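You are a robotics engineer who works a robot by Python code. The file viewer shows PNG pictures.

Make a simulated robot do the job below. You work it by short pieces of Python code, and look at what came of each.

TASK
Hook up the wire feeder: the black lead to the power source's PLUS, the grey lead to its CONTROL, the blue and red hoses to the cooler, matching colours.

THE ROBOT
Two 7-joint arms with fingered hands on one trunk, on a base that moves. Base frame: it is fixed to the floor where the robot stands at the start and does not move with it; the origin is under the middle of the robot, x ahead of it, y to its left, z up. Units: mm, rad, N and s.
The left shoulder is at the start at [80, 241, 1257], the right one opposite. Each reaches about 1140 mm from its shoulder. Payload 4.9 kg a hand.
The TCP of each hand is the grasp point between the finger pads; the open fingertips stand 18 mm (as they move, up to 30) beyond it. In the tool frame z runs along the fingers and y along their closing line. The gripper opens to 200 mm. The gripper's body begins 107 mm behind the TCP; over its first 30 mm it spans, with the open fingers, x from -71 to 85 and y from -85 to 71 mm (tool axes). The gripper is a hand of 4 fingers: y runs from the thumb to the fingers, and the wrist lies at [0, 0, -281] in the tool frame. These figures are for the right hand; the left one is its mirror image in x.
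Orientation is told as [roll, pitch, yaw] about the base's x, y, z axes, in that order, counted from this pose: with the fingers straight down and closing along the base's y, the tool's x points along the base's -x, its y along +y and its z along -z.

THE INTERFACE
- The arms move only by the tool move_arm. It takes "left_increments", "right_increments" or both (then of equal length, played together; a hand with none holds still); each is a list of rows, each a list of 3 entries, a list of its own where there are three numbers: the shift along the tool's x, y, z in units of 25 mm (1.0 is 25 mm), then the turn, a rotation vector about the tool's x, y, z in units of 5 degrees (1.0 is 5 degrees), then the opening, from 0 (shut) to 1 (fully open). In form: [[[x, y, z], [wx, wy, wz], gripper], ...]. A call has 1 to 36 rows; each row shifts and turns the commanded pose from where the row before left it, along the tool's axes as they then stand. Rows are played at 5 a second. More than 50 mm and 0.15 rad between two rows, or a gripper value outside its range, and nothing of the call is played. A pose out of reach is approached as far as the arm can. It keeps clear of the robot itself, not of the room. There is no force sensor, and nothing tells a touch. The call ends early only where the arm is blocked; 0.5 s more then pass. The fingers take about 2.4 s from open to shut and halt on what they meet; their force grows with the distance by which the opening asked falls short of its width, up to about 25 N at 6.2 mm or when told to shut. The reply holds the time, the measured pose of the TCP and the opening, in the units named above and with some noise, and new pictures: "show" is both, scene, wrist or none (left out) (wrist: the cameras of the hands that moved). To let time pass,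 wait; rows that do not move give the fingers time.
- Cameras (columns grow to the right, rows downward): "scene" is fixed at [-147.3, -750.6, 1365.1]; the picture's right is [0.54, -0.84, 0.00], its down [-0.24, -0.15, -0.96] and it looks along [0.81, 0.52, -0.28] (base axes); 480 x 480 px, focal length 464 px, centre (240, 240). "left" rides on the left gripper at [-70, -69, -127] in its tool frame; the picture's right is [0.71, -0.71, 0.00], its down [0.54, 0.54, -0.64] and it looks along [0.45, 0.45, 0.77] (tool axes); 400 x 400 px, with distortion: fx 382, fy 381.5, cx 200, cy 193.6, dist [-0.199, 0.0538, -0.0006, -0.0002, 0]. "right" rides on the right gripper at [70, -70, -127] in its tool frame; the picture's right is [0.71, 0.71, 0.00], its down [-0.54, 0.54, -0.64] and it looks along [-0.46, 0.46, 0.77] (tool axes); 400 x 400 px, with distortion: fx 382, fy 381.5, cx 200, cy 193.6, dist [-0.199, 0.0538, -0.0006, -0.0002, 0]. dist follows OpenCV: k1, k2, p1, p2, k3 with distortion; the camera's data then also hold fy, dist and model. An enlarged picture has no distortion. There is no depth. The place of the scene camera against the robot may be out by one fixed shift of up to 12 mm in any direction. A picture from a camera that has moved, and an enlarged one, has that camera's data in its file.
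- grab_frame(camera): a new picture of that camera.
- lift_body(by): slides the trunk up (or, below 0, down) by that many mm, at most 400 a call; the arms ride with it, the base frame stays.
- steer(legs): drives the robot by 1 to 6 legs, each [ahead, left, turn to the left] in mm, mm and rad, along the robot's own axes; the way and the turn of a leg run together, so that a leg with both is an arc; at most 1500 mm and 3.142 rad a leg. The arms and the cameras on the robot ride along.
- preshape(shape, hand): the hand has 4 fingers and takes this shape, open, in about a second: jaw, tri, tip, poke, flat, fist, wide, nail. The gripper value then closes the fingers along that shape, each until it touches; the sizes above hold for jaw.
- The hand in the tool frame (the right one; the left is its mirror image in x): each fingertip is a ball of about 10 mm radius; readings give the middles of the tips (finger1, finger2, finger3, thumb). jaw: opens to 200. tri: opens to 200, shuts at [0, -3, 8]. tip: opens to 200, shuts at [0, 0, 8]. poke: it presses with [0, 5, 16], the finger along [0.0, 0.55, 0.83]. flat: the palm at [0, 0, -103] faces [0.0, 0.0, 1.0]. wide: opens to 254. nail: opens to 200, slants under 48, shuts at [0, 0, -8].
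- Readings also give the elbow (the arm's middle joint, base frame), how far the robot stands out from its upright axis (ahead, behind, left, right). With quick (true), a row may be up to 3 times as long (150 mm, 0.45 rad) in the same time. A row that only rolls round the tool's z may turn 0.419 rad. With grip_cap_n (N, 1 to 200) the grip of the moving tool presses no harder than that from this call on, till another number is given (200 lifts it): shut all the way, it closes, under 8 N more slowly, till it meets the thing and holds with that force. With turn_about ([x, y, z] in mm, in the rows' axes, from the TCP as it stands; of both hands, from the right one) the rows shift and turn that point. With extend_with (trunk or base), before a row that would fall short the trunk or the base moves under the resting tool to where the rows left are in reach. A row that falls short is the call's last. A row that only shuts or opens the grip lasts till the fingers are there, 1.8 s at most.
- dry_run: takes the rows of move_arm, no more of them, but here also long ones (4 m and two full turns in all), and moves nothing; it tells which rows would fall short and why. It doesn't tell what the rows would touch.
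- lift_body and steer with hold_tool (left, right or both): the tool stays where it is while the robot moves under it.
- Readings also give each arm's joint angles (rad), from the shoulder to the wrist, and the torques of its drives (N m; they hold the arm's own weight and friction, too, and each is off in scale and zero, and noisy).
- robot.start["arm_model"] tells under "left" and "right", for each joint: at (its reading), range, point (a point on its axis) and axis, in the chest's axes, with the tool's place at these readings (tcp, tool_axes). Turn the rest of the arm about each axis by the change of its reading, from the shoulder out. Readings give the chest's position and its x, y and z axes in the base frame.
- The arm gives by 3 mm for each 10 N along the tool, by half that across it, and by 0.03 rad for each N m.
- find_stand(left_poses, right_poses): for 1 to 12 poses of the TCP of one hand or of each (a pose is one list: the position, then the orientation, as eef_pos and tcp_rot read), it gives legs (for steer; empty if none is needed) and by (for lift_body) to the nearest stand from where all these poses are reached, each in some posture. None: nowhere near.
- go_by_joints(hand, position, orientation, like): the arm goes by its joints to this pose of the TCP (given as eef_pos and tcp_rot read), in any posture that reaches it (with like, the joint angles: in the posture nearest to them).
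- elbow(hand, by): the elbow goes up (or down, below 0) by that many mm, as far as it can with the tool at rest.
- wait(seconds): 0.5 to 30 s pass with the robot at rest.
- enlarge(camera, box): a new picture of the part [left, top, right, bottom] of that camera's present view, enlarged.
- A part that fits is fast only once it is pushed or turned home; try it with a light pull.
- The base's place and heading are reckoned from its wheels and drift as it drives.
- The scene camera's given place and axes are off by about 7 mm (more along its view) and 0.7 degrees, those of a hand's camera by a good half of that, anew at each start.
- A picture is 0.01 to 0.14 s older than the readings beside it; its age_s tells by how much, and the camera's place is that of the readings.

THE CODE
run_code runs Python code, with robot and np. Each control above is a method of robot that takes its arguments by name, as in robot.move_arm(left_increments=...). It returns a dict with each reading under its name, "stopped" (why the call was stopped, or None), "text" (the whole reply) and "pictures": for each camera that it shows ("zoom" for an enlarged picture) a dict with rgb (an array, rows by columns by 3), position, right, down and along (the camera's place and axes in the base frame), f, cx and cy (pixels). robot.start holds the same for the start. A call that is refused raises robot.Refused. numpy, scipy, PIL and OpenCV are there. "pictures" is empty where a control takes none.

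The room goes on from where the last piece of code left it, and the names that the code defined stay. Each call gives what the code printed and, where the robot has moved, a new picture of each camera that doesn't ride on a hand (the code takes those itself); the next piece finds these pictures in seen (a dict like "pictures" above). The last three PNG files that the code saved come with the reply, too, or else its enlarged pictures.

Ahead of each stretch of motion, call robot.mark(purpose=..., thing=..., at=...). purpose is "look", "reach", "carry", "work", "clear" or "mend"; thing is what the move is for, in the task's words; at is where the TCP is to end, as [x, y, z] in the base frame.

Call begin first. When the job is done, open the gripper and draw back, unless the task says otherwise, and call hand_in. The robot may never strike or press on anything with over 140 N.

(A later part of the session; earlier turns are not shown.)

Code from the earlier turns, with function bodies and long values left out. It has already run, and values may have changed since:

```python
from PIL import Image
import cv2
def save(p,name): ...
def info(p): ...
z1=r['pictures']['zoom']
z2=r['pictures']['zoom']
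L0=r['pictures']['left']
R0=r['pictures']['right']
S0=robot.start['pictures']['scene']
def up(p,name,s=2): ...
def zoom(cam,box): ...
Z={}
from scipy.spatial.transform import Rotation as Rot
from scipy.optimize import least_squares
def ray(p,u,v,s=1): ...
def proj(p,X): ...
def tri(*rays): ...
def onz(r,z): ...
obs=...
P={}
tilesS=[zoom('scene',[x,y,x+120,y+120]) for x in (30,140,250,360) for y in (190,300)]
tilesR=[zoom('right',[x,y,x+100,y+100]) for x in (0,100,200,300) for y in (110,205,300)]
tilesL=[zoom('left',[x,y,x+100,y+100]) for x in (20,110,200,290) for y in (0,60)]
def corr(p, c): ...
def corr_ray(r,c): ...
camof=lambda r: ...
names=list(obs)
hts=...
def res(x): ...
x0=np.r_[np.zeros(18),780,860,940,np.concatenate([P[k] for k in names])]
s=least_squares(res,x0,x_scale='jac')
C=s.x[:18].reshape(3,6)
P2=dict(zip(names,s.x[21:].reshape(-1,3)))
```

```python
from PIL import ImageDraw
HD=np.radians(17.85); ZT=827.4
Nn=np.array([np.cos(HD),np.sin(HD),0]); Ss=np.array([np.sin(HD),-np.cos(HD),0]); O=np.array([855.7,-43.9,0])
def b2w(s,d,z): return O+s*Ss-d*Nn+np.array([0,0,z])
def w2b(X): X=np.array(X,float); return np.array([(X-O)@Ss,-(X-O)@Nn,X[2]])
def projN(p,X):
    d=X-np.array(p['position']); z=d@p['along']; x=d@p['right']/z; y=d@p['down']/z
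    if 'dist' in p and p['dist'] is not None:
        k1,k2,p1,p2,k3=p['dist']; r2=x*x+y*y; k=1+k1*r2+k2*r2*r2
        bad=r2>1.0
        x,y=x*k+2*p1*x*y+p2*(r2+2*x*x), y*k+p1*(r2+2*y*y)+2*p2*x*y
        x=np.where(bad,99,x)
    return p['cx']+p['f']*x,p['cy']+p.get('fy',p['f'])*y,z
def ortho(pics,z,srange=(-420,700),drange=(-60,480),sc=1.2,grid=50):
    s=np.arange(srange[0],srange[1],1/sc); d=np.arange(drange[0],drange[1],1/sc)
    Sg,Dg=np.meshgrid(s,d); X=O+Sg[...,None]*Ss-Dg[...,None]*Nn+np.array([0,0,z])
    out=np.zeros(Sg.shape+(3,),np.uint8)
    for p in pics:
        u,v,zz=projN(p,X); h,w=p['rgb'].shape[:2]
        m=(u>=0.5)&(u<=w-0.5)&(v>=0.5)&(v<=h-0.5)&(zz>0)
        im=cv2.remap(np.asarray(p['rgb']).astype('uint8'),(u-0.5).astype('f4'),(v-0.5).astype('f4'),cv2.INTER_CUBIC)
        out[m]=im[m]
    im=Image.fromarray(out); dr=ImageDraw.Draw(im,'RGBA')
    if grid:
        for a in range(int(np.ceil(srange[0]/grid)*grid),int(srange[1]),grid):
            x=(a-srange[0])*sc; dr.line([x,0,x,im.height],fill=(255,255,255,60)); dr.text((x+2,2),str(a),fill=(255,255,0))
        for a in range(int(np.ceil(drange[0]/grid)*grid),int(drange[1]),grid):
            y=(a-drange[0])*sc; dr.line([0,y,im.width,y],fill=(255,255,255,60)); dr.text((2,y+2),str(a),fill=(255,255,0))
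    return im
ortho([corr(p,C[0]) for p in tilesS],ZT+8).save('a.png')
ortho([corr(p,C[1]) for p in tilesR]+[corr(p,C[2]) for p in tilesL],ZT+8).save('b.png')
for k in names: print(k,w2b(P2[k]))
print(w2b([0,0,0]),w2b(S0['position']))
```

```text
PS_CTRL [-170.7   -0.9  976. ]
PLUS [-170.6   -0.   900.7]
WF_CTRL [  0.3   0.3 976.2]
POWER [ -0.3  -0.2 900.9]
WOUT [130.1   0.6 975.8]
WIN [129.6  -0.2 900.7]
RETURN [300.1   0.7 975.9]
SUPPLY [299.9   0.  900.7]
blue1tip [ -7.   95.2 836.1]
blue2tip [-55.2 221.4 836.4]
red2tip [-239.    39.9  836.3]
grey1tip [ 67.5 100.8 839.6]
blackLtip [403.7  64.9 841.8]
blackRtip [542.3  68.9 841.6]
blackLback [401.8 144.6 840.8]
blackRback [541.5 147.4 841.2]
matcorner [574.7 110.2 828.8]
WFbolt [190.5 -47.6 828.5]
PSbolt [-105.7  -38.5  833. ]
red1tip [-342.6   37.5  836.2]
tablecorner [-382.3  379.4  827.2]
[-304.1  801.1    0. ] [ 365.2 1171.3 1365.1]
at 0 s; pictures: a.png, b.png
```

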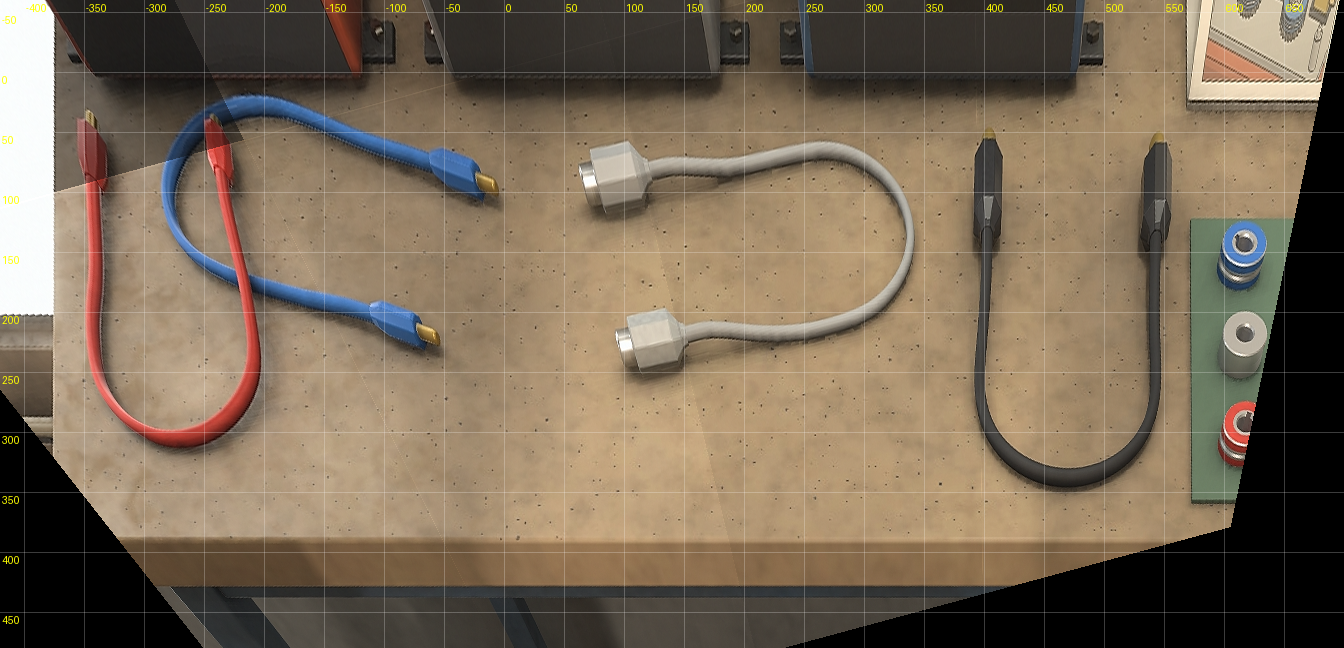

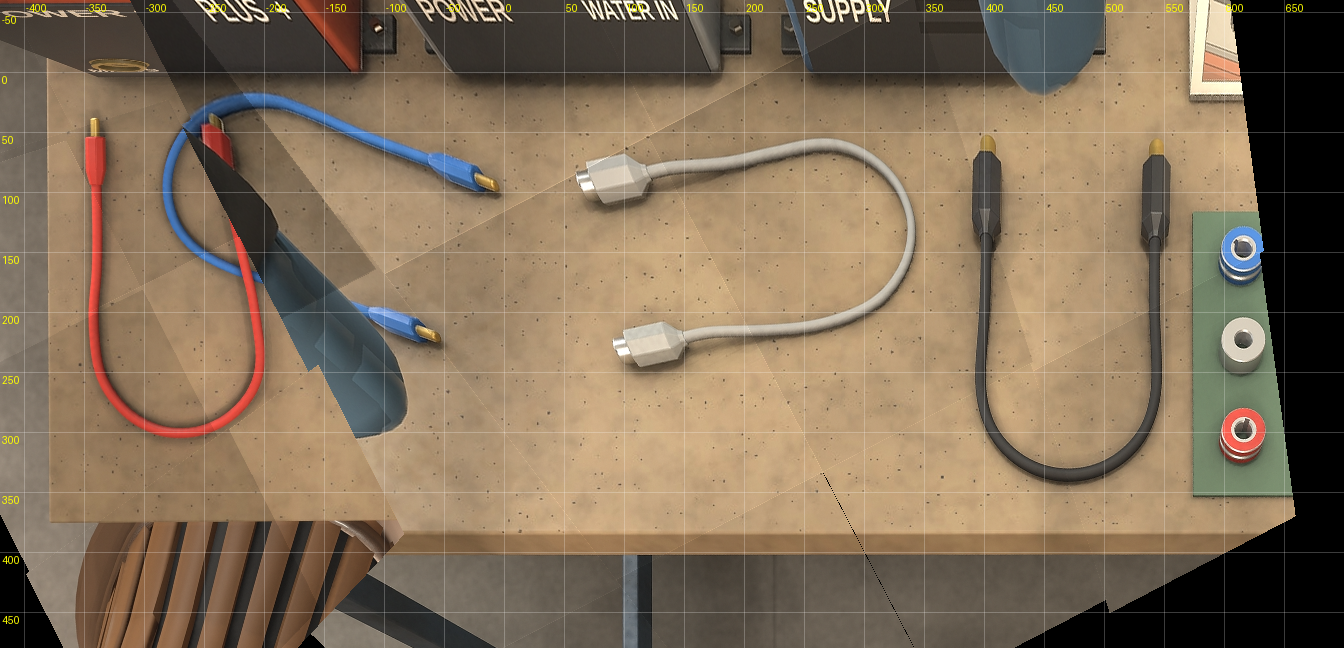

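```python
R0m=np.diag([-1.,1,-1])
def rpy2R(a): return Rot.from_euler('xyz',a).as_matrix()@R0m
def R2rpy(R): return Rot.from_matrix(R@R0m.T).as_euler('xyz')
last=dict(robot.start)
def pose(h,r=None):
    r=r or last; return np.array(r[h+'_eef_pos'],float),rpy2R(r[h+'_tcp_rot'])
Ut={'right':np.array([1,-1,0])/2**.5,'left':np.array([-1,-1,0])/2**.5}
def graspR(h,head,tilt,roll=0):
    # head: heading of the plug's nose in the base frame; tilt from vertical; camera on top
    p=np.array([np.cos(head),np.sin(head),0]); up_=np.array([0,0,1.])
    z=np.sin(tilt)*p-np.cos(tilt)*up_; u=np.cos(tilt)*p+np.sin(tilt)*up_
    Bw=np.c_[u,np.cross(z,u),z]; ut=Ut[h]; zt=np.array([0,0,1.]); Bt=np.c_[ut,np.cross(zt,ut),zt]
    return Rot.from_rotvec(p*roll).as_matrix()@Bw@Bt.T
def tcp_for(h,pinch,R,Rr):
    return np.array(pinch)-R@(-Rr*Ut[h]+np.array([0,0,8.]))
AM=robot.start['arm_model']
def fk(h,q,r=None,full=False):
    r=r or last; m=AM[h]; T=np.eye(4); pts=[]
    for i in range(7):
        pt=np.array(m['point'][i]); pts.append(T[:3,:3]@pt+T[:3,3])
        Ri=Rot.from_rotvec(np.array(m['axis'][i])*(q[i]-m['at'][i])).as_matrix(); Ti=np.eye(4); Ti[:3,:3]=Ri; Ti[:3,3]=pt-Ri@pt; T=T@Ti
    Cx=np.array(r['chest axes']).T; c=np.array(r['chest position'])
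    p=c+Cx@(T[:3,:3]@np.array(m['tcp'])+T[:3,3]); R=Cx@T[:3,:3]@np.array(m['tool_axes']).T
    return (p,R,[c+Cx@x for x in pts]) if full else (p,R)
def ik(h,p,R,q0,r=None):
    rg=np.array(AM[h]['range'])
    def f(q):
        pp,RR=fk(h,q,r); return np.r_[(pp-p),300*Rot.from_matrix(RR@R.T).as_rotvec(),3*(q-q0)]
    s=least_squares(f,np.clip(q0,rg[:,0]+.06,rg[:,1]-.06),bounds=(rg[:,0]+.05,rg[:,1]-.05)); return s.x,np.linalg.norm(s.fun[:6])
print(fk('right',last['right_joint angles'])[0],pose('right')[0])
from scipy.spatial.transform import Slerp
def chain(h,poses,n=12,r=None):
    r=r or last
    q=np.array(r[h+'_joint angles']); p0,Ra=pose(h,r)
    for nm,p,R in poses:
        sl=Slerp([0,1],Rot.from_matrix([Ra,R])); em=0
        for t in np.linspace(0,1,n+1)[1:]:
            q,e=ik(h,p0+(p-p0)*t,sl(t).as_matrix(),q,r); em=max(em,e)
        print(nm,np.array2string(q,precision=2),'err',round(e,1),round(em,1),'elbow',w2b(fk(h,q,r,True)[2][3])); p0,Ra=p,R
T=np.radians(53)
def gp(h,s,d,z,hd,Rr=22.5,t=T):
    R=graspR(h,HD+np.radians(hd),t); return tcp_for(h,b2w(s,d,z),R,Rr),R
print(Rot.from_matrix(gp('right',402,120,840,0)[1]@pose('right')[1].T).as_rotvec(degrees=True))
chain('right',[('blackL up',*gp('right',402,160,1000,0)),('blackL',*gp('right',402,120,840,0)),('PLUS',*gp('right',-170,40,901,0)),('black2',*gp('right',280,180,840,-90)),('POWER',*gp('right',0,40,901,0)),('grey near',*gp('right',130,224,840,100)),('CTRL',*gp('right',-170,40,976,0)),('SUP',*gp('right',300,40,901,0))])
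print(Rot.from_matrix(gp('left',-97,205,840,-110)[1]@pose('left')[1].T).as_rotvec(degrees=True))
chain('left',[('blue up',*gp('left',-130,195,1000,-110)),('blue',*gp('left',-97,205,840,-110)),('high',*gp('left',-300,250,1400,-60)),('WIN',*gp('left',130,35,901,0)),('red1',*gp('left',-342,85,840,0)),('WOUT',*gp('left',130,35,976,0))])
```

```text
[ 342.6 -671.8 1258.7] [ 348.7 -672.7 1256.7]
[-60.6 -37.  138.8]
blackL up [-0.32  1.48  1.63  1.72  2.58  1.67 -2.49] err 0.0 0.0 elbow [ -11.5  354.3 1215. ]
blackL [-0.28  1.31  1.79  1.5   2.75  1.45 -2.55] err 0.0 0.0 elbow [   1.6  370.7 1134.8]
PLUS [-1.36  1.61  1.98  1.87  2.7   0.74 -2.27] err 0.0 0.0 elbow [-419.6  543.6 1259. ]
black2 [-0.67  1.75  2.34  1.56  2.81 -0.42 -1.92] err 0.0 0.0 elbow [-180.1  372.7 1307.4]
POWER [-1.09  1.54  1.92  1.9   2.72  1.04 -2.37] err 0.0 0.0 elbow [-337.9  455.6 1228.5]
grey near [ 0.19  1.29  2.52  0.08  1.31  1.96 -2.95] err 97.4 107.3 elbow [ 174.4  443.1 1102.2]
CTRL [-0.62  1.56  1.55  0.08  1.26  1.21 -0.39] err 245.8 270.1 elbow [-147.7  361.2 1251.6]
SUP [ 0.29  1.39  1.71  0.08  2.25  1.1  -1.89] err 160.5 258.0 elbow [ 229.9  459.9 1170.4]
[-50.8 -20.  -43.6]
blue up [ 0.88  1.12 -1.36  1.92 -1.36  1.17 -1.49] err 0.0 0.0 elbow [-694.5  287.1 1071.4]
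blue [ 0.87  0.94 -1.54  1.78 -1.51  1.06 -1.67] err 0.0 0.0 elbow [-666.4  323.5  993.7]
high [ 1.19  1.72 -0.66  2.25 -1.29  1.32 -0.24] err 0.0 0.0 elbow [-829.2  352.6 1355.9]
WIN [-0.16  1.42 -1.73  1.13 -2.57  1.48  0.98] err 0.0 0.0 elbow [-274.4  276.7 1181.5]
red1 [ 0.7   1.73 -2.31  2.24 -2.81  1.42  1.51] err 0.1 0.1 elbow [-651.   227.8 1298.2]
WOUT [-0.17  1.66 -1.94  1.19 -2.28  1.43  1.06] err 0.0 0.0 elbow [-268.4  273.8 1281.2]
at 0 s; pictures: none, as the robot has not moved
```

```python
def rows_from(p0,R0,seq):
    rows=[]
    for p,R,g in seq:
        dp=R0.T@(p-p0)/25; w=Rot.from_matrix(R0.T@R).as_rotvec()/np.radians(5)
        rows.append([[float(a) for a in dp],[float(a) for a in w],float(np.clip(g,0,1))]); p0,R0=p,R
    return rows
def dry(h,wps,n=3):
    p0,Ra=pose(h); seq=[]; pa,Rb=p0,Ra
    for p,R in wps:
        sl=Slerp([0,1],Rot.from_matrix([Rb,R]))
        for t in np.linspace(0,1,n+1)[1:]: seq.append((pa+(p-pa)*t,sl(t).as_matrix(),0.3))
        pa,Rb=p,R
    r=robot.dry_run(**{h+'_increments':rows_from(p0,Ra,seq)}); print(r['text'])
dry('right',[gp('right',402,160,1000,0),gp('right',402,120,840,0),gp('right',300,160,1100,0),gp('right',-170,40,901,0),gp('right',-100,150,1000,0),gp('right',280,180,840,-80),gp('right',0,40,901,0)])
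dry('left',[gp('left',-130,195,1000,-110),gp('left',-97,205,840,-110),gp('left',50,250,1100,-100),gp('left',-300,250,1400,-90)])
print(robot.find_stand(right_poses=[list(a)+list(R2rpy(b)) for a,b in [gp('right',402,120,840,0),gp('right',-170,40,901,0),gp('right',130,224,840,100),gp('right',280,180,840,-80)]])['text'])
```

```text
every row is in reach
right fingertips at the last pose, as now bent (base frame): [[897.0, -109.0, 984.0], [809.0, -138.0, 860.0], [761.0, 9.0, 860.0], [850.0, 38.0, 984.0]]
every row is in reach
left fingertips at the last pose, as now bent (base frame): [[617.0, 132.0, 1481.0], [588.0, 221.0, 1356.0], [440.0, 173.0, 1356.0], [469.0, 84.0, 1480.0]]
legs: [[75.0, 0.0, 0.0]]
by: 0.0
at 0 s; pictures: scene
```

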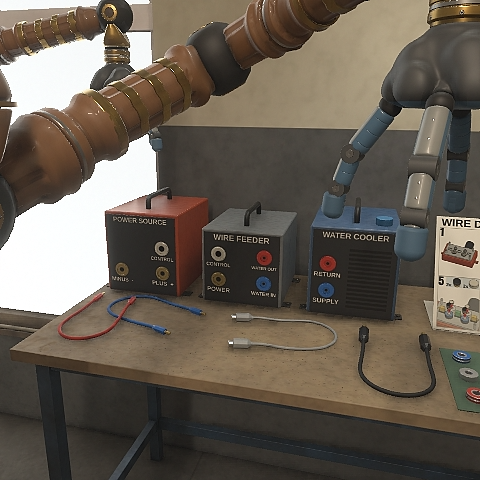

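```python
from scipy.interpolate import PchipInterpolator
cmd={h:pose(h) for h in('left','right')}; gcmd={'left':1.0,'right':1.0}
LOG=[]
def plan(p0,Ra,g0,wps,v=35.,w=0.12,n=None,ease=True):
    ps=[p0]+[np.array(x[0],float) for x in wps]; Rs=[Ra]+[x[1] for x in wps]; gs=[g0]
    for x in wps: gs.append(x[2] if len(x)>2 and x[2] is not None else gs[-1])
    dt=[max(np.linalg.norm(ps[i+1]-ps[i])/v,np.linalg.norm(Rot.from_matrix(Rs[i].T@Rs[i+1]).as_rotvec())/w,1e-3) for i in range(len(wps))]
    t=np.r_[0,np.cumsum(dt)]; Tt=t[-1]
    fp=PchipInterpolator(t,np.array(ps)) if len(ps)>2 else (lambda a: ps[0]+(ps[1]-ps[0])*a/Tt)
    sl=Slerp(t,Rot.from_matrix(Rs))
    if n is None: n=int(np.ceil(Tt+(2 if ease and Tt>2 else 0)))
    n=max(n,1)
    if ease and n>=4:
        vel=np.minimum(1,np.minimum(np.arange(n)+1,n-np.arange(n))/3.)
    else: vel=np.ones(n)
    tt=np.clip(np.cumsum(vel)/vel.sum()*Tt,0,Tt)
    return [(np.array(fp(a)),sl(a).as_matrix(),float(np.interp(a,t,gs))) for a in tt]
def upd(r):
    global last
    last=dict(last); last.update({k:v for k,v in r.items() if k!='pictures'})
def report(h):
    p,R=pose(h); e=p-cmd[h][0]; er=Rot.from_matrix(R@cmd[h][1].T).as_rotvec(degrees=True)
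    print(h,'tcp(b)',w2b(p),'err(s,d,z)',np.array([e@Ss,-e@Nn,e[2]]),'rot err',np.array2string(er,precision=2),'grip',last[h+'_grip_width'],'\n  tips',last[h+'_fingertips'],'\n  q',last[h+'_joint angles'],'tau',last[h+'_joint torques'],'elbow(b)',w2b(last[h+'_elbow']))
def go(left=None,right=None,v=35.,w=0.12,n=None,sync=True,ease=True,check=False,**kw):
    W={h:x for h,x in(('left',left),('right',right)) if x is not None}
    st={h:(pose(h) if sync else cmd[h]) for h in W}
    if n is None: n=max(len(plan(*st[h],gcmd[h],W[h],v,w,None,ease)) for h in W)
    seqs={h:plan(*st[h],gcmd[h],W[h],v,w,n,ease) for h in W}
    rows={h:rows_from(*st[h],seqs[h]) for h in W}
    for h in W:
        mx=max(np.linalg.norm(r_[0])*25 for r_ in rows[h]); mr=max(np.linalg.norm(r_[1])*np.radians(5) for r_ in rows[h])
        assert mx<50 and mr<0.15,(mx,mr)
    if check:
        print(n,'rows'); print(robot.dry_run(**{h+'_increments':rows[h][:36] for h in W})['text']); return seqs
    for i in range(0,n,36):
        r=robot.move_arm(**{h+'_increments':rows[h][i:i+36] for h in W},**kw); upd(r)
        if r['stopped']: print('STOPPED',r['stopped']); print(r['text']); break
    for h in W:
        cmd[h]=seqs[h][-1][:2]; gcmd[h]=seqs[h][-1][2]; report(h)
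    extra=[l for l in r['text'].split('\n') if l.split(':')[0] not in r]
    print('t',r['time_s'],n,'rows',extra); LOG.append(dict(last)); return r
def mark(purpose,thing,at): robot.mark(purpose=purpose,thing=thing,at=[float(a) for a in at])
HB=-110.0
rt=gp('right',402,135,935,0); lt=gp('left',-110,200,930,HB,19)
mid=(b2w(420,230,1090),Slerp([0,1],Rot.from_matrix([pose('right')[1],rt[1]]))(0.7).as_matrix(),0.45)
go(right=[mid,(*rt,0.31)],left=[(*lt,0.25)],check=True)
mark('reach','black lead plug (right hand), blue hose plug (left hand)',rt[0])
r=go(right=[mid,(*rt,0.31)],left=[(*lt,0.25)])
R1=robot.grab_frame(camera='right')['pictures']['right']; L1=robot.grab_frame(camera='left')['pictures']['left']
up(R1,'a.png');up(L1,'b.png')
```

```text
25 rows
every row is in reach
left fingertips at the last pose, as now bent (base frame): [[707.0, -61.0, 1008.0], [711.0, 32.0, 884.0], [555.0, 38.0, 883.0], [552.0, -56.0, 1008.0]]
right fingertips at the last pose, as now bent (base frame): [[930.0, -521.0, 1017.0], [842.0, -549.0, 894.0], [795.0, -403.0, 894.0], [883.0, -373.0, 1018.0]]
left tcp(b) [-105.9  200.8  951.1] err(s,d,z) [-0.6 -0.9  1.1] rot err [ 0.12 -0.21 -0.12] grip 51.1 
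  tips [[-35.2, -0.2, 7.8], [0.2, 34.0, 7.2], [33.9, -0.5, 7.9], [-0.7, -34.3, 8.2]] 
  q [0.885, 1.079, -1.477, 1.894, -1.422, 1.086, -1.552] tau [3.01, 32.35, 20.53, 0.89, 1.14, -0.56, 0.16] elbow(b) [-691.6  293.4 1046.7]
right tcp(b) [401.  127.3 959.4] err(s,d,z) [-1.  -0.5  1.6] rot err [0.2  0.06 0.07] grip 62.7 
  tips [[41.5, 0.2, 8.1], [0.2, 41.3, 8.3], [-41.3, -0.5, 8.5], [0.2, -41.5, 7.4]] 
  q [-0.321, 1.384, 1.662, 1.658, 2.69, 1.606, -2.47] tau [1.64, 43.95, -11.37, 3.52, 2.51, -0.12, -0.26] elbow(b) [  -8.3  361.4 1170.5]
t 6.2 25 rows []
at 6 s; pictures: scene, a.png, b.png
```

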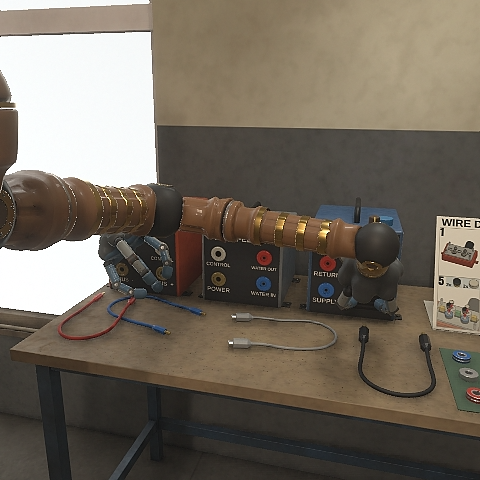

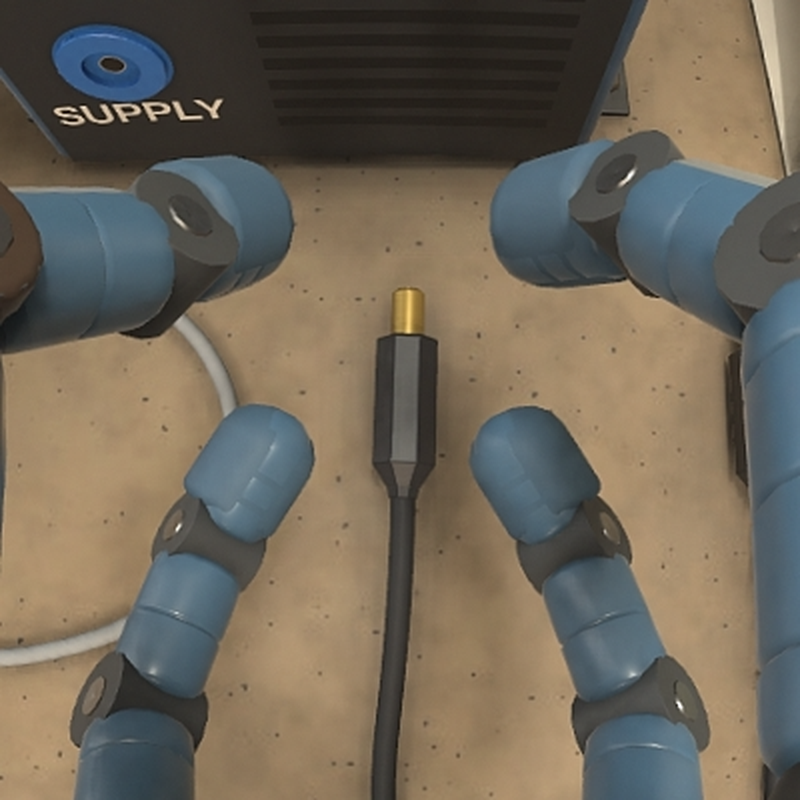

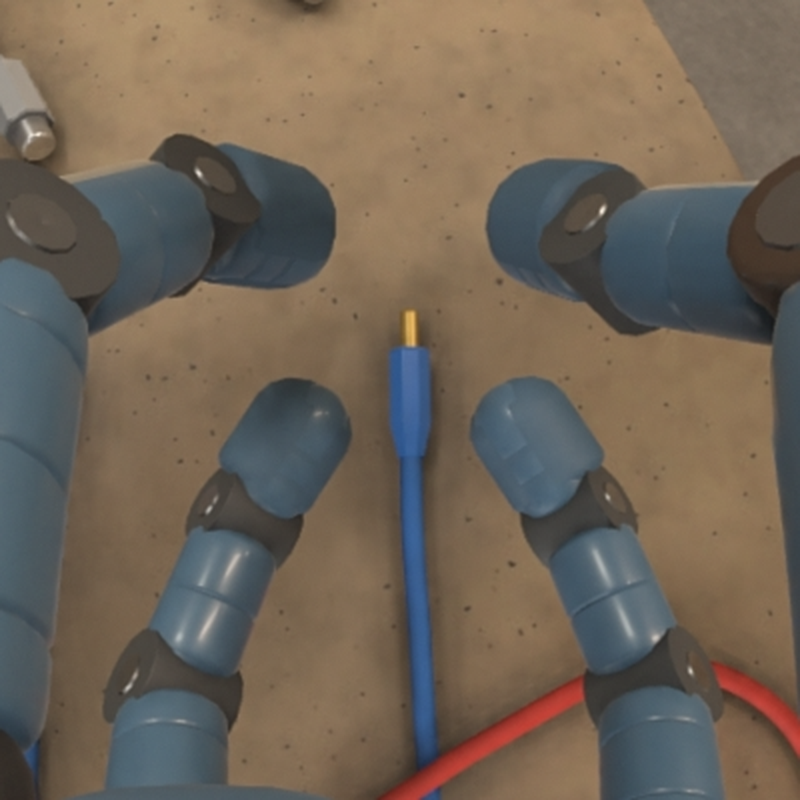

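```python
SH={}
def shot(cam,name,boxes=None):
    if boxes is None: boxes=[[x,y,x+140,y+140] for x in(0,130,260) for y in(0,130,260)]
    SH[name]=dict(cam=cam,pics=[zoom(cam,b) for b in boxes],read=dict(last)); return SH[name]
SH['S0']=dict(cam='scene',pics=tilesS,read=dict(robot.start)); SH['R0']=dict(cam='right',pics=tilesR,read=dict(robot.start)); SH['L0']=dict(cam='left',pics=tilesL,read=dict(robot.start))
shot('right','R1'); shot('left','L1')
Z['s_lh']=zoom('scene',[95,225,185,315]); up(Z['s_lh'],'a.png')
Z['R1c']=zoom('right',[110,80,290,260]); up(Z['R1c'],'b.png')
Z['L1c']=zoom('left',[110,80,290,260]); up(Z['L1c'],'c.png')
print(info(Z['R1c']),info(Z['L1c']))
```

```text
{'position': array([ 817. , -477.7, 1115.3]), 'right': array([ 0.3, -1. , -0. ]), 'down': array([-0.9, -0.3, -0.2]), 'along': array([ 0.2,  0.1, -1. ]), 'f': 824.6, 'cx': 199.8, 'cy': 253.2, 'age_s': 0.094} {'position': array([ 633.7,   35.5, 1107.7]), 'right': array([-1.,  0., -0.]), 'down': array([ 0. ,  1. , -0.2]), 'along': array([-0. , -0.2, -1. ]), 'f': 824.6, 'cx': 199.8, 'cy': 253.2, 'age_s': 0.103}
at 6 s; pictures: a.png, b.png, c.png
```

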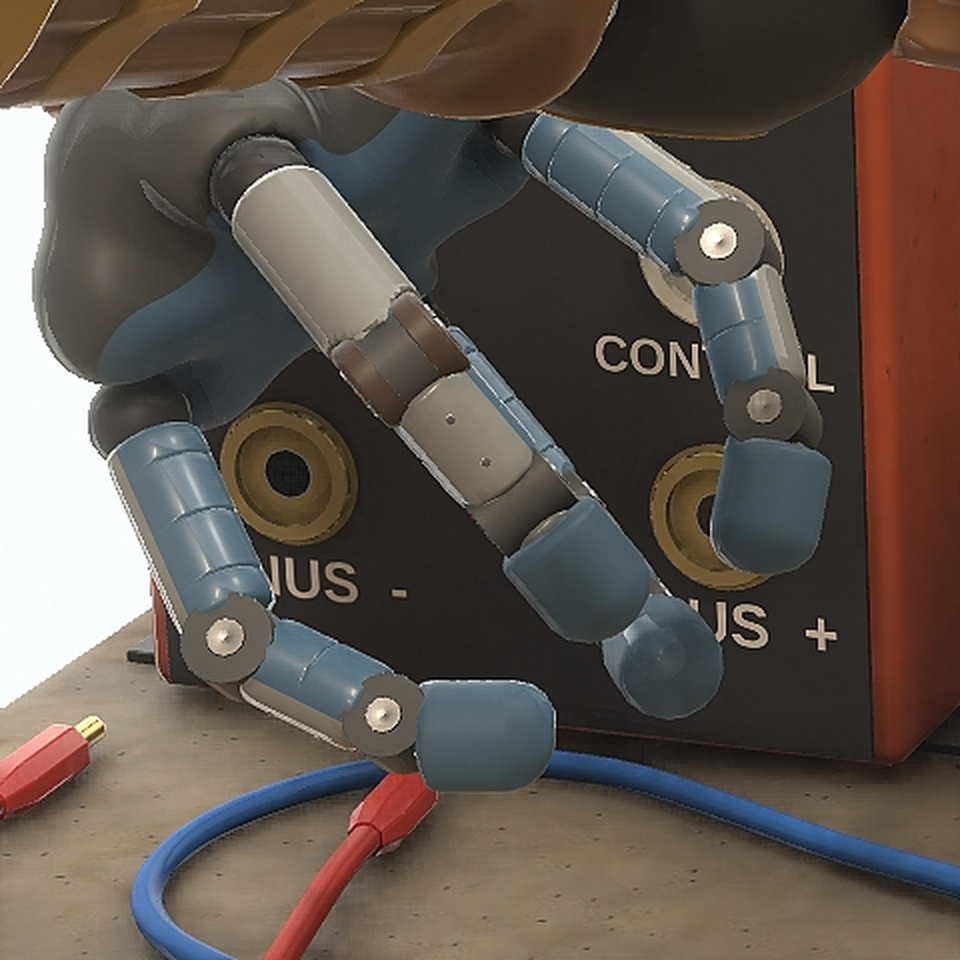

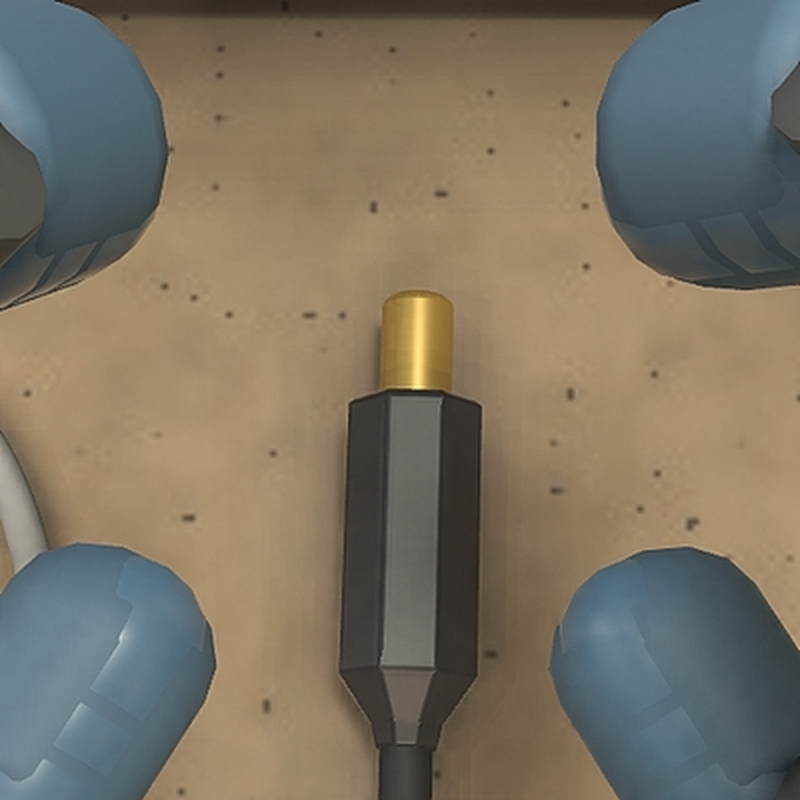

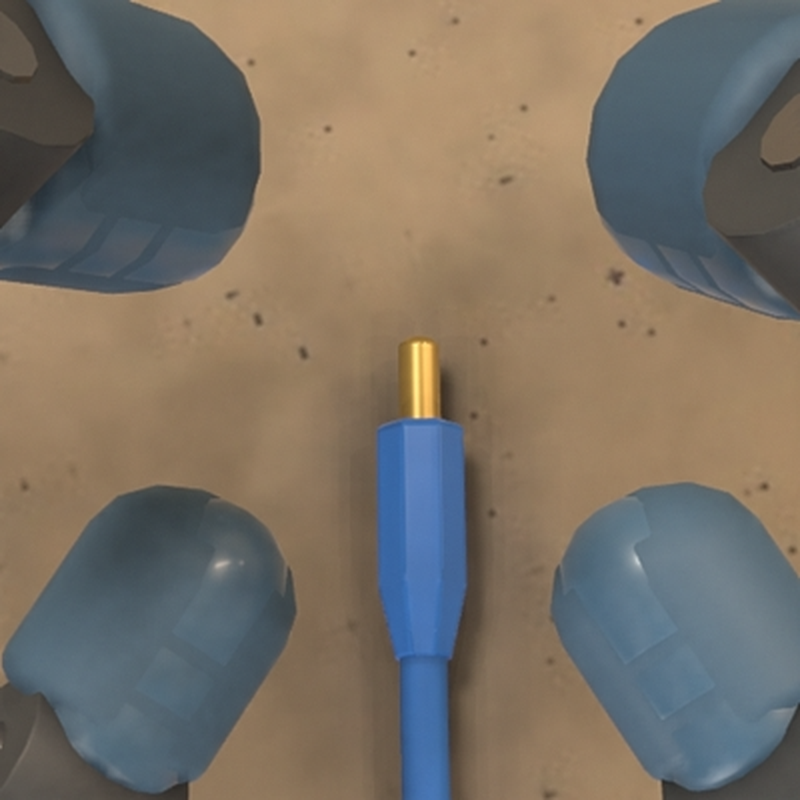

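```python
def camR(p): return np.c_[p['right'],p['down'],p['along']]
CAL={'scene':np.r_[camR(S0).T@C[0,:3],camR(S0).T@C[0,3:]],'right':np.r_[camR(R0).T@C[1,:3],camR(R0).T@C[1,3:]],'left':np.r_[camR(L0).T@C[2,:3],camR(L0).T@C[2,3:]]}
SHC={}
def fix(p,cam,extra=None):
    M=camR(p); c=CAL[cam]+(0 if extra is None else extra); return corr(p,np.r_[M@c[:3],M@c[3:]])
def fixed(name): return [fix(p,SH[name]['cam'],SHC.get(name)) for p in SH[name]['pics']]
def ortho_arr(name,z,srange,drange,sc):
    return np.array(ortho(fixed(name),z,srange,drange,sc,grid=0))
def tablemask(im):
    f=cv2.medianBlur(im,9).astype(float)+1; r,g,b=f[...,0],f[...,1],f[...,2]
    m=(r/g>1.08)&(r/g<1.45)&(g/b>1.12)&(g/b<1.65)&(r>85)
    return cv2.erode(m.astype('uint8'),np.ones((13,13),'uint8'))>0
def hp(im):
    g=np.log(im.astype('f4').mean(2)+5); m=tablemask(im).astype('f4')
    return (cv2.GaussianBlur(g,(0,0),1.6)-cv2.GaussianBlur(g,(0,0),5))*m,m
def match(a,b,srange,drange,sc=2.0,win=50,srch=14,thr=0.45,step=40):
    A,ma=hp(ortho_arr(a,ZT,srange,drange,sc)); B,mb=hp(ortho_arr(b,ZT,srange,drange,sc)); out=[]
    pa=fixed(a)[0]; pb=fixed(b)[0]
    for y in range(win+srch,A.shape[0]-win-srch,step):
        for x in range(win+srch,A.shape[1]-win-srch,step):
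            if ma[y-win:y+win,x-win:x+win].mean()<0.75 or mb[y-win:y+win,x-win:x+win].mean()<0.75: continue
            c=cv2.matchTemplate(B[y-win-srch:y+win+srch,x-win-srch:x+win+srch],A[y-win:y+win,x-win:x+win],cv2.TM_CCOEFF_NORMED)
            _,mv,_,(i,j)=cv2.minMaxLoc(c)
            if mv<thr or i in(0,2*srch) or j in(0,2*srch): continue
            dx=i-srch+0.5*(c[j,i-1]-c[j,i+1])/(c[j,i-1]-2*c[j,i]+c[j,i+1]); dy=j-srch+0.5*(c[j-1,i]-c[j+1,i])/(c[j-1,i]-2*c[j,i]+c[j+1,i])
            Xa=b2w(srange[0]+x/sc,drange[0]+y/sc,ZT); Xb=b2w(srange[0]+(x+dx)/sc,drange[0]+(y+dy)/sc,ZT)
            va=camR(pa).T@(Xa-pa['position']); vb=camR(pb).T@(Xb-pb['position'])
            out.append((a,b,va/np.linalg.norm(va),vb/np.linalg.norm(vb),mv,dx/sc,dy/sc))
    if out: o=np.array([m[4:] for m in out]); print(a,b,len(out),'median shift',np.median(o[:,1:],0),'sd',o[:,1:].std(0))
    else: print(a,b,'none')
    return out
MT=[]
MT+=match('R0','S0',(-380,600),(0,390),step=80)
MT+=match('L0','S0',(-390,-150),(0,390))
MT+=match('R1','R0',(200,620),(0,390)); MT+=match('R1','S0',(200,620),(0,390))
MT+=match('L1','R0',(-300,200),(0,390)); MT+=match('L1','S0',(-300,200),(0,390)); MT+=match('L1','L0',(-390,-100),(0,390))
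def overlay(p,pts,name,s=2,circ=None):
    im=Image.fromarray(np.asarray(p['rgb']).astype('uint8')); im=im.resize((im.width*s,im.height*s),Image.LANCZOS); d=ImageDraw.Draw(im)
    for i,X in enumerate(pts):
        u,v=proj(p,X)*s; d.line([u-5,v,u+5,v],fill=(0,255,0)); d.line([u,v-5,u,v+5],fill=(0,255,0))
        if circ:
            rr=circ*p['f']*s/((np.array(X)-p['position'])@p['along']); d.ellipse([u-rr,v-rr,u+rr,v+rr],outline=(0,255,0))
    im.save(name)
def tipsW(h,r=None):
    r=r or last; p,R=pose(h,r); return [p+R@np.array(t) for t in r[h+'_fingertips']]
Z['R1t']=zoom('right',[70,60,330,320]);Z['L1t']=zoom('left',[70,60,330,320])
overlay(Z['R1t'],tipsW('right'),'a.png',circ=11); overlay(Z['L1t'],tipsW('left'),'b.png',circ=11); overlay(fix(Z['s_lh'],'scene'),tipsW('left'),'c.png',circ=11)
```

```text
R0 S0 108 median shift [0.1 0.2] sd [0.2 0.9]
L0 S0 39 median shift [-3.8 -1.9] sd [0.5 0.4]
R1 R0 32 median shift [-1.2 -1.3] sd [0.7 0.5]
R1 S0 28 median shift [-0.9 -0.1] sd [0.6 0.2]
L1 R0 51 median shift [ 2.9 -0.6] sd [0.5 0.3]
L1 S0 54 median shift [ 2.9 -0.7] sd [0.6 0.4]
L1 L0 1 median shift [ 5.4 -0.6] sd [0. 0.]
at 6 s; pictures: a.png, b.png, c.png
```

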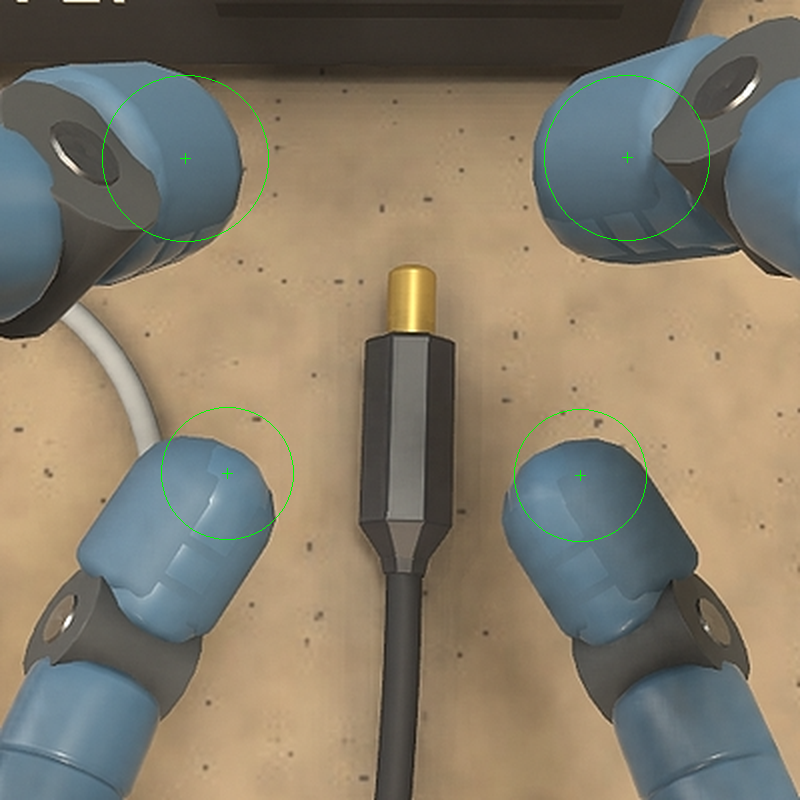

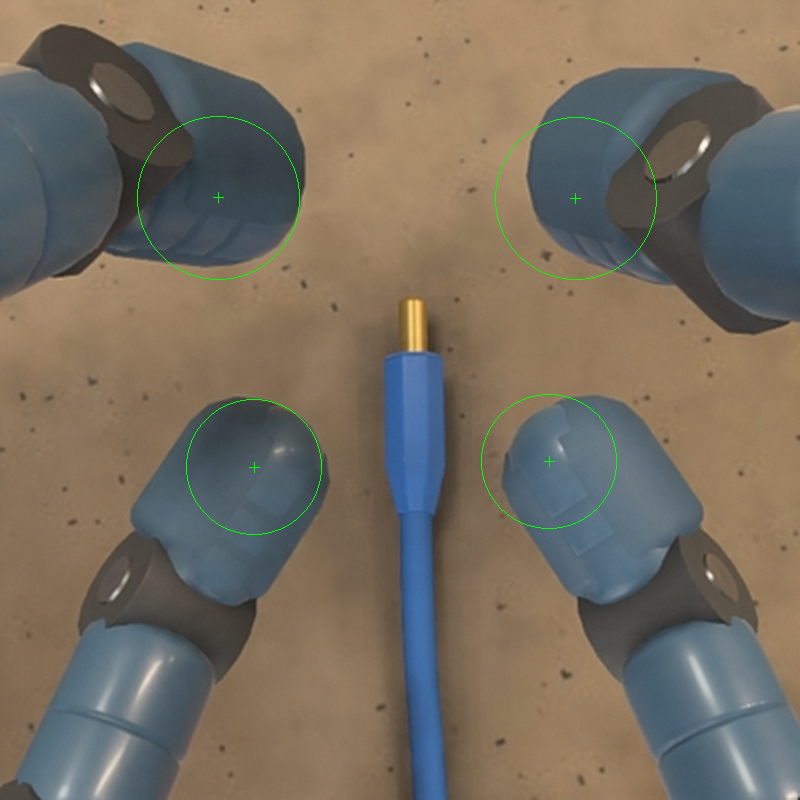

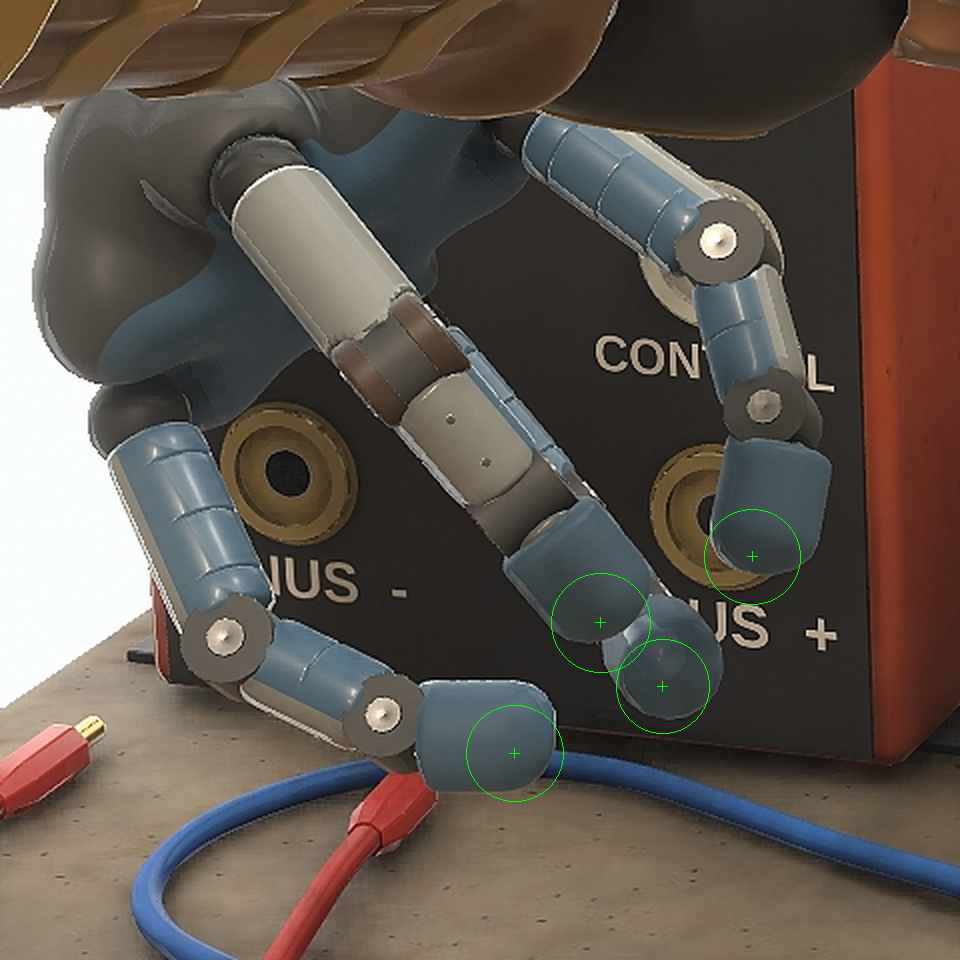

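```python
def cdir(p,u,v,s=2):
    # direction in the camera's own axes; pixel centres at +0.5
    x=(u/s-p['cx'])/p['f']; y=(v/s-p['cy'])/p.get('fy',p['f']); d=np.array([x,y,1.]); return d/np.linalg.norm(d)
TIPO=[]  # shot, cam dir, hand, reading, finger index
def addtips(name,p,h,rd,uvs):
    for uv in uvs:
        T_=tipsW(h,rd); i=int(np.argmin([np.linalg.norm(proj(fix(p,SH[name]['cam']),X)*2-uv) for X in T_])); TIPO.append((name,cdir(p,*uv),h,dict(rd),i))
addtips('R1',Z['R1t'],'right',last,[(197,513),(580,516),(145,160),(632,165)])
addtips('L1',Z['L1t'],'left',last,[(252,473),(580,472),(208,167),(625,165)])
addtips('S0',Z['s_lh'],'left',last,[(500,736),(663,660),(590,585),(768,518)])
print([(t[0],t[4]) for t in TIPO])
PO=[] # shot, dir, point name
def addpt(name,p,u,v,pt,s=2): PO.append((name,cdir(p,u,v,s),pt))
for pt,uv in dict(PS_CTRL=(214.5,206),PLUS=(217.5,281)).items(): addpt('S0',z1,*uv,pt,1)
for pt,uv in dict(WF_CTRL=(55,191),POWER=(55.5,267.5),WOUT=(192.5,204),WIN=(190.5,281.5),RETURN=(383.5,220.5),SUPPLY=(378,300.5)).items(): addpt('S0',z2,*uv,pt,1)
for pt,uv in dict(PS_CTRL=(538,658),PLUS=(508,484)).items(): addpt('R0',Z['r2'],*uv,pt)
for pt,uv in dict(WF_CTRL=(233.5,535),POWER=(213,215)).items(): addpt('R0',Z['r_sock'],*uv,pt)
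for pt,uv in dict(WOUT=(629,504),WIN=(635,322)).items(): addpt('R0',Z['r1'],*uv,pt)
for pt,uv in dict(RETURN=(323,562.5),SUPPLY=(387,221)).items(): addpt('R0',Z['r_sock2'],*uv,pt)
SOCK={k:P2[k].copy() for k in['PS_CTRL','PLUS','WF_CTRL','POWER','WOUT','WIN','RETURN','SUPPLY']}
TV=np.array([2.,-2.])
def BA(verbose=True):
    global ZT,TV
    cams=['scene','right','left']; shots=[k for k in SH if SH[k]['cam']!='scene']; sk=list(SOCK)
    base={k:(np.array(SH[k]['pics'][0]['position']),camR(SH[k]['pics'][0])) for k in SH}
    grp={}
    for m in MT: grp.setdefault(m[:2],[]).append(m)
    G={k:(np.array([m[2] for m in v]),np.array([m[3] for m in v])) for k,v in grp.items()}
    def un(x):
        c=dict(zip(cams,x[:18].reshape(3,6))); i=18; sc=dict(zip(shots,x[i:i+6*len(shots)].reshape(-1,6))); i+=6*len(shots)
        return c,sc,x[i],x[i+1:i+3],dict(zip(sk,x[i+3:].reshape(-1,3)))
    def f(x):
        c,sc,zt,tv,so=un(x); out=[]; ps={}
        for k in SH:
            cc=c[SH[k]['cam']]+sc.get(k,0); o,M=base[k]; ps[k]=(o+M@cc[:3],M@Rot.from_rotvec(cc[3:]).as_matrix())
        for (a,b),(va,vb) in G.items():
            da=va@ps[a][1].T; db=vb@ps[b][1].T
            Xa=ps[a][0]+da*((zt-ps[a][0][2])/da[:,2:]); Xb=ps[b][0]+db*((zt-ps[b][0][2])/db[:,2:])
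            out+=list(((Xa-Xb)[:,:2]/0.3*min(1,(20/len(va))**.5)).ravel())
        for k,d,h,rd,i in TIPO:
            t=np.array(rd[h+'_fingertips'][i]); rr=np.r_[t[:2],0]/np.linalg.norm(t[:2]); p,R=pose(h,rd); X=p+R@(t+tv[0]*rr+[0,0,tv[1]])
            o,M=ps[k]
            if k!='S0': o,M=base[k]; cc=c[SH[k]['cam']]; o,M=o+M@cc[:3],M@Rot.from_rotvec(cc[3:]).as_matrix()
            out+=list(np.cross(X-o,M@d)/(0.9 if k=='S0' else 0.5))
        for k,d,pt in PO:
            o,M=ps[k]; out+=list(np.cross(so[pt]-o,M@d)/0.35)
        zl=np.array([so[k][2] for k in('PLUS','POWER','WIN','SUPPLY')]); zu=np.array([so[k][2] for k in('PS_CTRL','WF_CTRL','WOUT','RETURN')])
        out+=list((zl-zl.mean())/0.3)+list((zu-zu.mean())/0.3)
        out+=list(c['scene'][:3]/8)+list(c['scene'][3:]/0.009)
        for h in('left','right'): out+=list(c[h][:3]/2.5)+list(c[h][3:]/0.005)
        for k in shots: out+=list(sc[k][:3]/0.5)+list(sc[k][3:]/0.0018)
        out+=list((tv-[2,-2])/2)
        return np.array(out)
    x0=np.r_[np.concatenate([CAL[k] for k in cams]),np.concatenate([SHC.get(k,np.zeros(6)) for k in shots]),ZT,TV,np.concatenate([SOCK[k] for k in sk])]
    s=least_squares(f,x0,x_scale='jac',loss='soft_l1',f_scale=2.0); c,sc,zt,tv,so=un(s.x)
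    sd=np.sqrt(np.diag(np.linalg.inv(s.jac.T@s.jac))); _,_,szt,_,sso=un(sd)
    CAL.update(c); SHC.update(sc); ZT=float(zt); TV=tv; SOCK.update(so)
    print('cost',round(s.cost,1),len(s.fun),'ZT',round(zt,2),'+-',round(szt,2),'tv',tv)
    if verbose:
        for k in cams: print(k,c[k][:3],np.array2string(np.degrees(c[k][3:]),precision=2))
        for k in shots: print(k,sc[k][:3],np.array2string(np.degrees(sc[k][3:]),precision=2))
        for k in sk: print(k,w2b(so[k]),sso[k])
BA()
```

```text
[('R1', 2), ('R1', 1), ('R1', 3), ('R1', 0), ('L1', 1), ('L1', 2), ('L1', 0), ('L1', 3), ('S0', 2), ('S0', 1), ('S0', 3), ('S0', 0)]
cost 50.5 762 ZT 820.8 +- 0.65 tv [ 3.4 -1.1]
scene [-1.3  2.3 -2. ] [ 0.56  0.19 -0.46]
right [ 1.9 -2.7  4.2] [ 0.36  0.09 -0.35]
left [-1.1  2.   3.7] [ 0.2  -0.46  0.27]
R0 [-0.1 -0.6 -0. ] [ 0.04 -0.03 -0.02]
L0 [-0.1 -0.2 -0.5] [ 0.13 -0.04  0.08]
R1 [-0.7 -0.2  0.5] [ 0.06 -0.05 -0.02]
L1 [ 0.2 -0.4  0.4] [-0.01 -0.01 -0.  ]
PS_CTRL [-170.5   -0.9  970.9] [1.  1.2 0.8]
PLUS [-170.1    0.2  895.7] [1.  1.1 0.8]
WF_CTRL [  0.   -0.4 971. ] [1.1 1.  0.8]
POWER [  0.1  -0.1 895.8] [1.  1.  0.8]
WOUT [130.1   0.1 970.8] [1.1 0.9 0.8]
WIN [130.   -0.3 895.7] [1.1 0.9 0.8]
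RETURN [300.1  -0.5 970.9] [1.2 0.8 0.8]
SUPPLY [300.   -0.7 895.7] [1.1 0.7 0.8]
at 6 s; pictures: none, as the robot has not moved
```

```python
def wray(p,cam,u,v,s=2,name=None):
    q=fix(p,cam,SHC.get(name)); return np.array(q['position']),camR(q)@cdir(p,u,v,s)
p,R=pose('left')
for nm,uv,off in[('DIP',(382,714),11),('PIP',(224,636),12),('base',(140,428),0),('DIPu',(764,404),-11),('PIPu',(718,241),-12)]:
    o,d=wray(Z['s_lh'],'scene',*uv); o=R.T@(o-p); d=R.T@d
    y=np.sign(o[1])*abs(off); X=o+d*(y-o[1])/d[1]; print(nm,X)
def meas(p,cam,name,pts,z):
    return {k:w2b(onz(wray(p,cam,*uv,2,name),z+dz)) for k,(uv,dz) in pts.items()}
m=meas(Z['R1c'],'right','R1',dict(tip=((418,290),5),shtop=((416,394),12),bodyend=((409,667),12),rear=((407,745),6),Lsh=((349,403),5),Rsh=((482,406),5),Lb=((340,668),5),Rb=((477,671),5),pinL=((382,350),0),pinR=((453,350),0),cabL=((379,780),0),cabR=((431,780),0)),ZT+12)
for k,v in m.items(): print(k,v)
m=meas(Z['L1c'],'left','L1',dict(tip=((419,337),2.5),shtop=((421,420),8),bodyend=((423,578),8),rear=((424,657),5),Lsh=((377,430),3.5),Rsh=((464,428),3.5),Lb=((379,580),3.5),Rb=((467,578),3.5),pinL=((399,380),0),pinR=((440,380),0),cabL=((401,700),0),cabR=((448,700),0)),ZT+8)
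for k,v in m.items(): print(k,v)
```

```text
DIP [ 54.2 -11.  -11.7]
PIP [ 70.6 -12.  -49.8]
base [  57.7    0.  -107.7]
DIPu [-55.5 -11.  -11.4]
PIPu [-71.5 -12.  -49.2]
tip [403.8  61.2 837.8]
shtop [403.5  82.6 844.8]
bodyend [402.7 128.9 844.8]
rear [402.4 140.9 838.8]
Lsh [392.   82.1 837.8]
Rsh [415.   82.5 837.8]
Lb [391.2 128.2 837.8]
Rb [414.  128.5 837.8]
pinL [397.5  70.7 832.8]
pinR [410.1  70.6 832.8]
cabL [397.8 146.2 832.8]
cabR [406.5 146.2 832.8]
tip [-57.3 218.6 831.3]
shtop [-72.9 213.1 836.8]
bodyend [-98.2 204.  836.8]
rear [-110.1  199.8  833.8]
Lsh [-70.7 206.  832.3]
Rsh [-75.6 220.  832.3]
Lb [-95.2 197.3 832.3]
Rb [-100.   211.2  832.3]
pinL [-62.6 212.9 828.8]
pinR [-65.1 219.6 828.8]
cabL [-114.9  193.9  828.8]
cabR [-117.6  201.3  828.8]
at 6 s; pictures: none, as the robot has not moved
```

```python
def gval(r,c): return (2*((r+10+c)*2**.5-10))/200
TB=np.radians(48); TW=np.radians(47)
rt=gp('right',402.8,124,ZT+13.5+14,-1.0,21.5,TB); lt=gp('left',-98.6,203.8,ZT+10.5+14,-109.6,17.4,TW)
mark('reach','black lead plug (right hand), blue hose plug (left hand)',rt[0])
r=go(right=[(*rt,gval(11.5,3.5))],left=[(*lt,gval(7.4,3))],v=22)
shot('right','R2'); shot('left','L2')
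Z['R2c']=zoom('right',[70,60,330,320]);Z['L2c']=zoom('left',[70,60,330,320])
overlay(fix(Z['R2c'],'right'),tipsW('right'),'a.png',circ=10); overlay(fix(Z['L2c'],'left'),tipsW('left'),'b.png',circ=10)
Z['s_lh2']=zoom('scene',[95,260,185,350]); overlay(fix(Z['s_lh2'],'scene'),tipsW('left'),'c.png',circ=10)
MT+=match('R2','R1',(300,520),(0,300),thr=0.4,win=30,step=20);MT+=match('R2','S0',(300,520),(0,300),thr=0.4,win=30,step=20)
MT+=match('L2','L1',(-250,50),(80,350),thr=0.4,win=30,step=20);MT+=match('L2','R0',(-250,50),(80,350),thr=0.4,win=30,step=20)
BA()
```

```text
left tcp(b) [-92.6 207.7 864.2] err(s,d,z) [0.3 1.9 0.7] rot err [-0.35 -0.13 -0.01] grip 37.3 
  tips [[-18.9, 0.4, 4.0], [-0.6, 19.6, 4.2], [20.1, 0.1, 3.9], [-0.2, -23.1, 4.5]] 
  q [0.852, 1.035, -1.585, 1.836, -1.562, 1.044, -1.548] tau [3.03, 31.25, 20.48, 2.33, 1.15, -0.42, 0.22] elbow(b) [-672.9  297.2 1028.1]
right tcp(b) [401.3 116.5 870.3] err(s,d,z) [-1.6  1.   0.7] rot err [-0.09 -0.2   0.29] grip 49.7 
  tips [[34.8, -0.3, 8.2], [0.5, 35.5, 9.0], [-35.4, -0.3, 7.8], [0.5, -35.2, 7.6]] 
  q [-0.316, 1.293, 1.703, 1.538, 2.7, 1.47, -2.454] tau [0.91, 44.08, -11.0, 4.87, 2.68, -0.34, -0.29] elbow(b) [ -12.2  369.9 1127.1]
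t 8.1 7 rows []
R2 R1 29 median shift [-0.5  0.1] sd [0.1 0.2]
R2 S0 56 median shift [-0.5  0.3] sd [0.2 0.1]
L2 L1 21 median shift [1.5 1. ] sd [0.2 0.4]
L2 R0 74 median shift [1.5 1.1] sd [0.1 0.1]
cost 75.4 1134 ZT 820.28 +- 0.58 tv [ 3.4 -0.7]
scene [-1.2  2.8 -1.9] [ 0.57  0.19 -0.47]
right [ 1.8 -3.   4.6] [ 0.34  0.1  -0.35]
left [-1.1  1.7  4.1] [ 0.22 -0.47  0.27]
R0 [-0.1 -0.6 -0. ] [ 0.05 -0.05 -0.02]
L0 [-0.2 -0.1 -0.8] [ 0.11 -0.05  0.06]
R1 [-0.6 -0.3  0.7] [ 0.06 -0.04 -0.02]
L1 [-0.1 -0.   0.3] [-0.06 -0.01 -0.  ]
R2 [-0.2  0.1 -0.1] [-0.01 -0.02 -0.  ]
L2 [ 0.2 -0.8  0.2] [ 0.09 -0.01  0.01]
PS_CTRL [-170.6   -1.4  970.5] [1.  1.1 0.8]
PLUS [-170.2   -0.3  895.2] [0.9 1.1 0.8]
WF_CTRL [ -0.   -0.8 970.5] [1.  1.  0.8]
POWER [  0.1  -0.5 895.3] [0.9 0.9 0.8]
WOUT [130.1  -0.4 970.4] [1.1 0.8 0.8]
WIN [130.   -0.8 895.2] [1.  0.8 0.8]
RETURN [300.2  -1.  970.5] [1.2 0.7 0.8]
SUPPLY [300.   -1.1 895.3] [1.1 0.7 0.8]
at 8 s; pictures: scene, a.png, b.png, c.png
```

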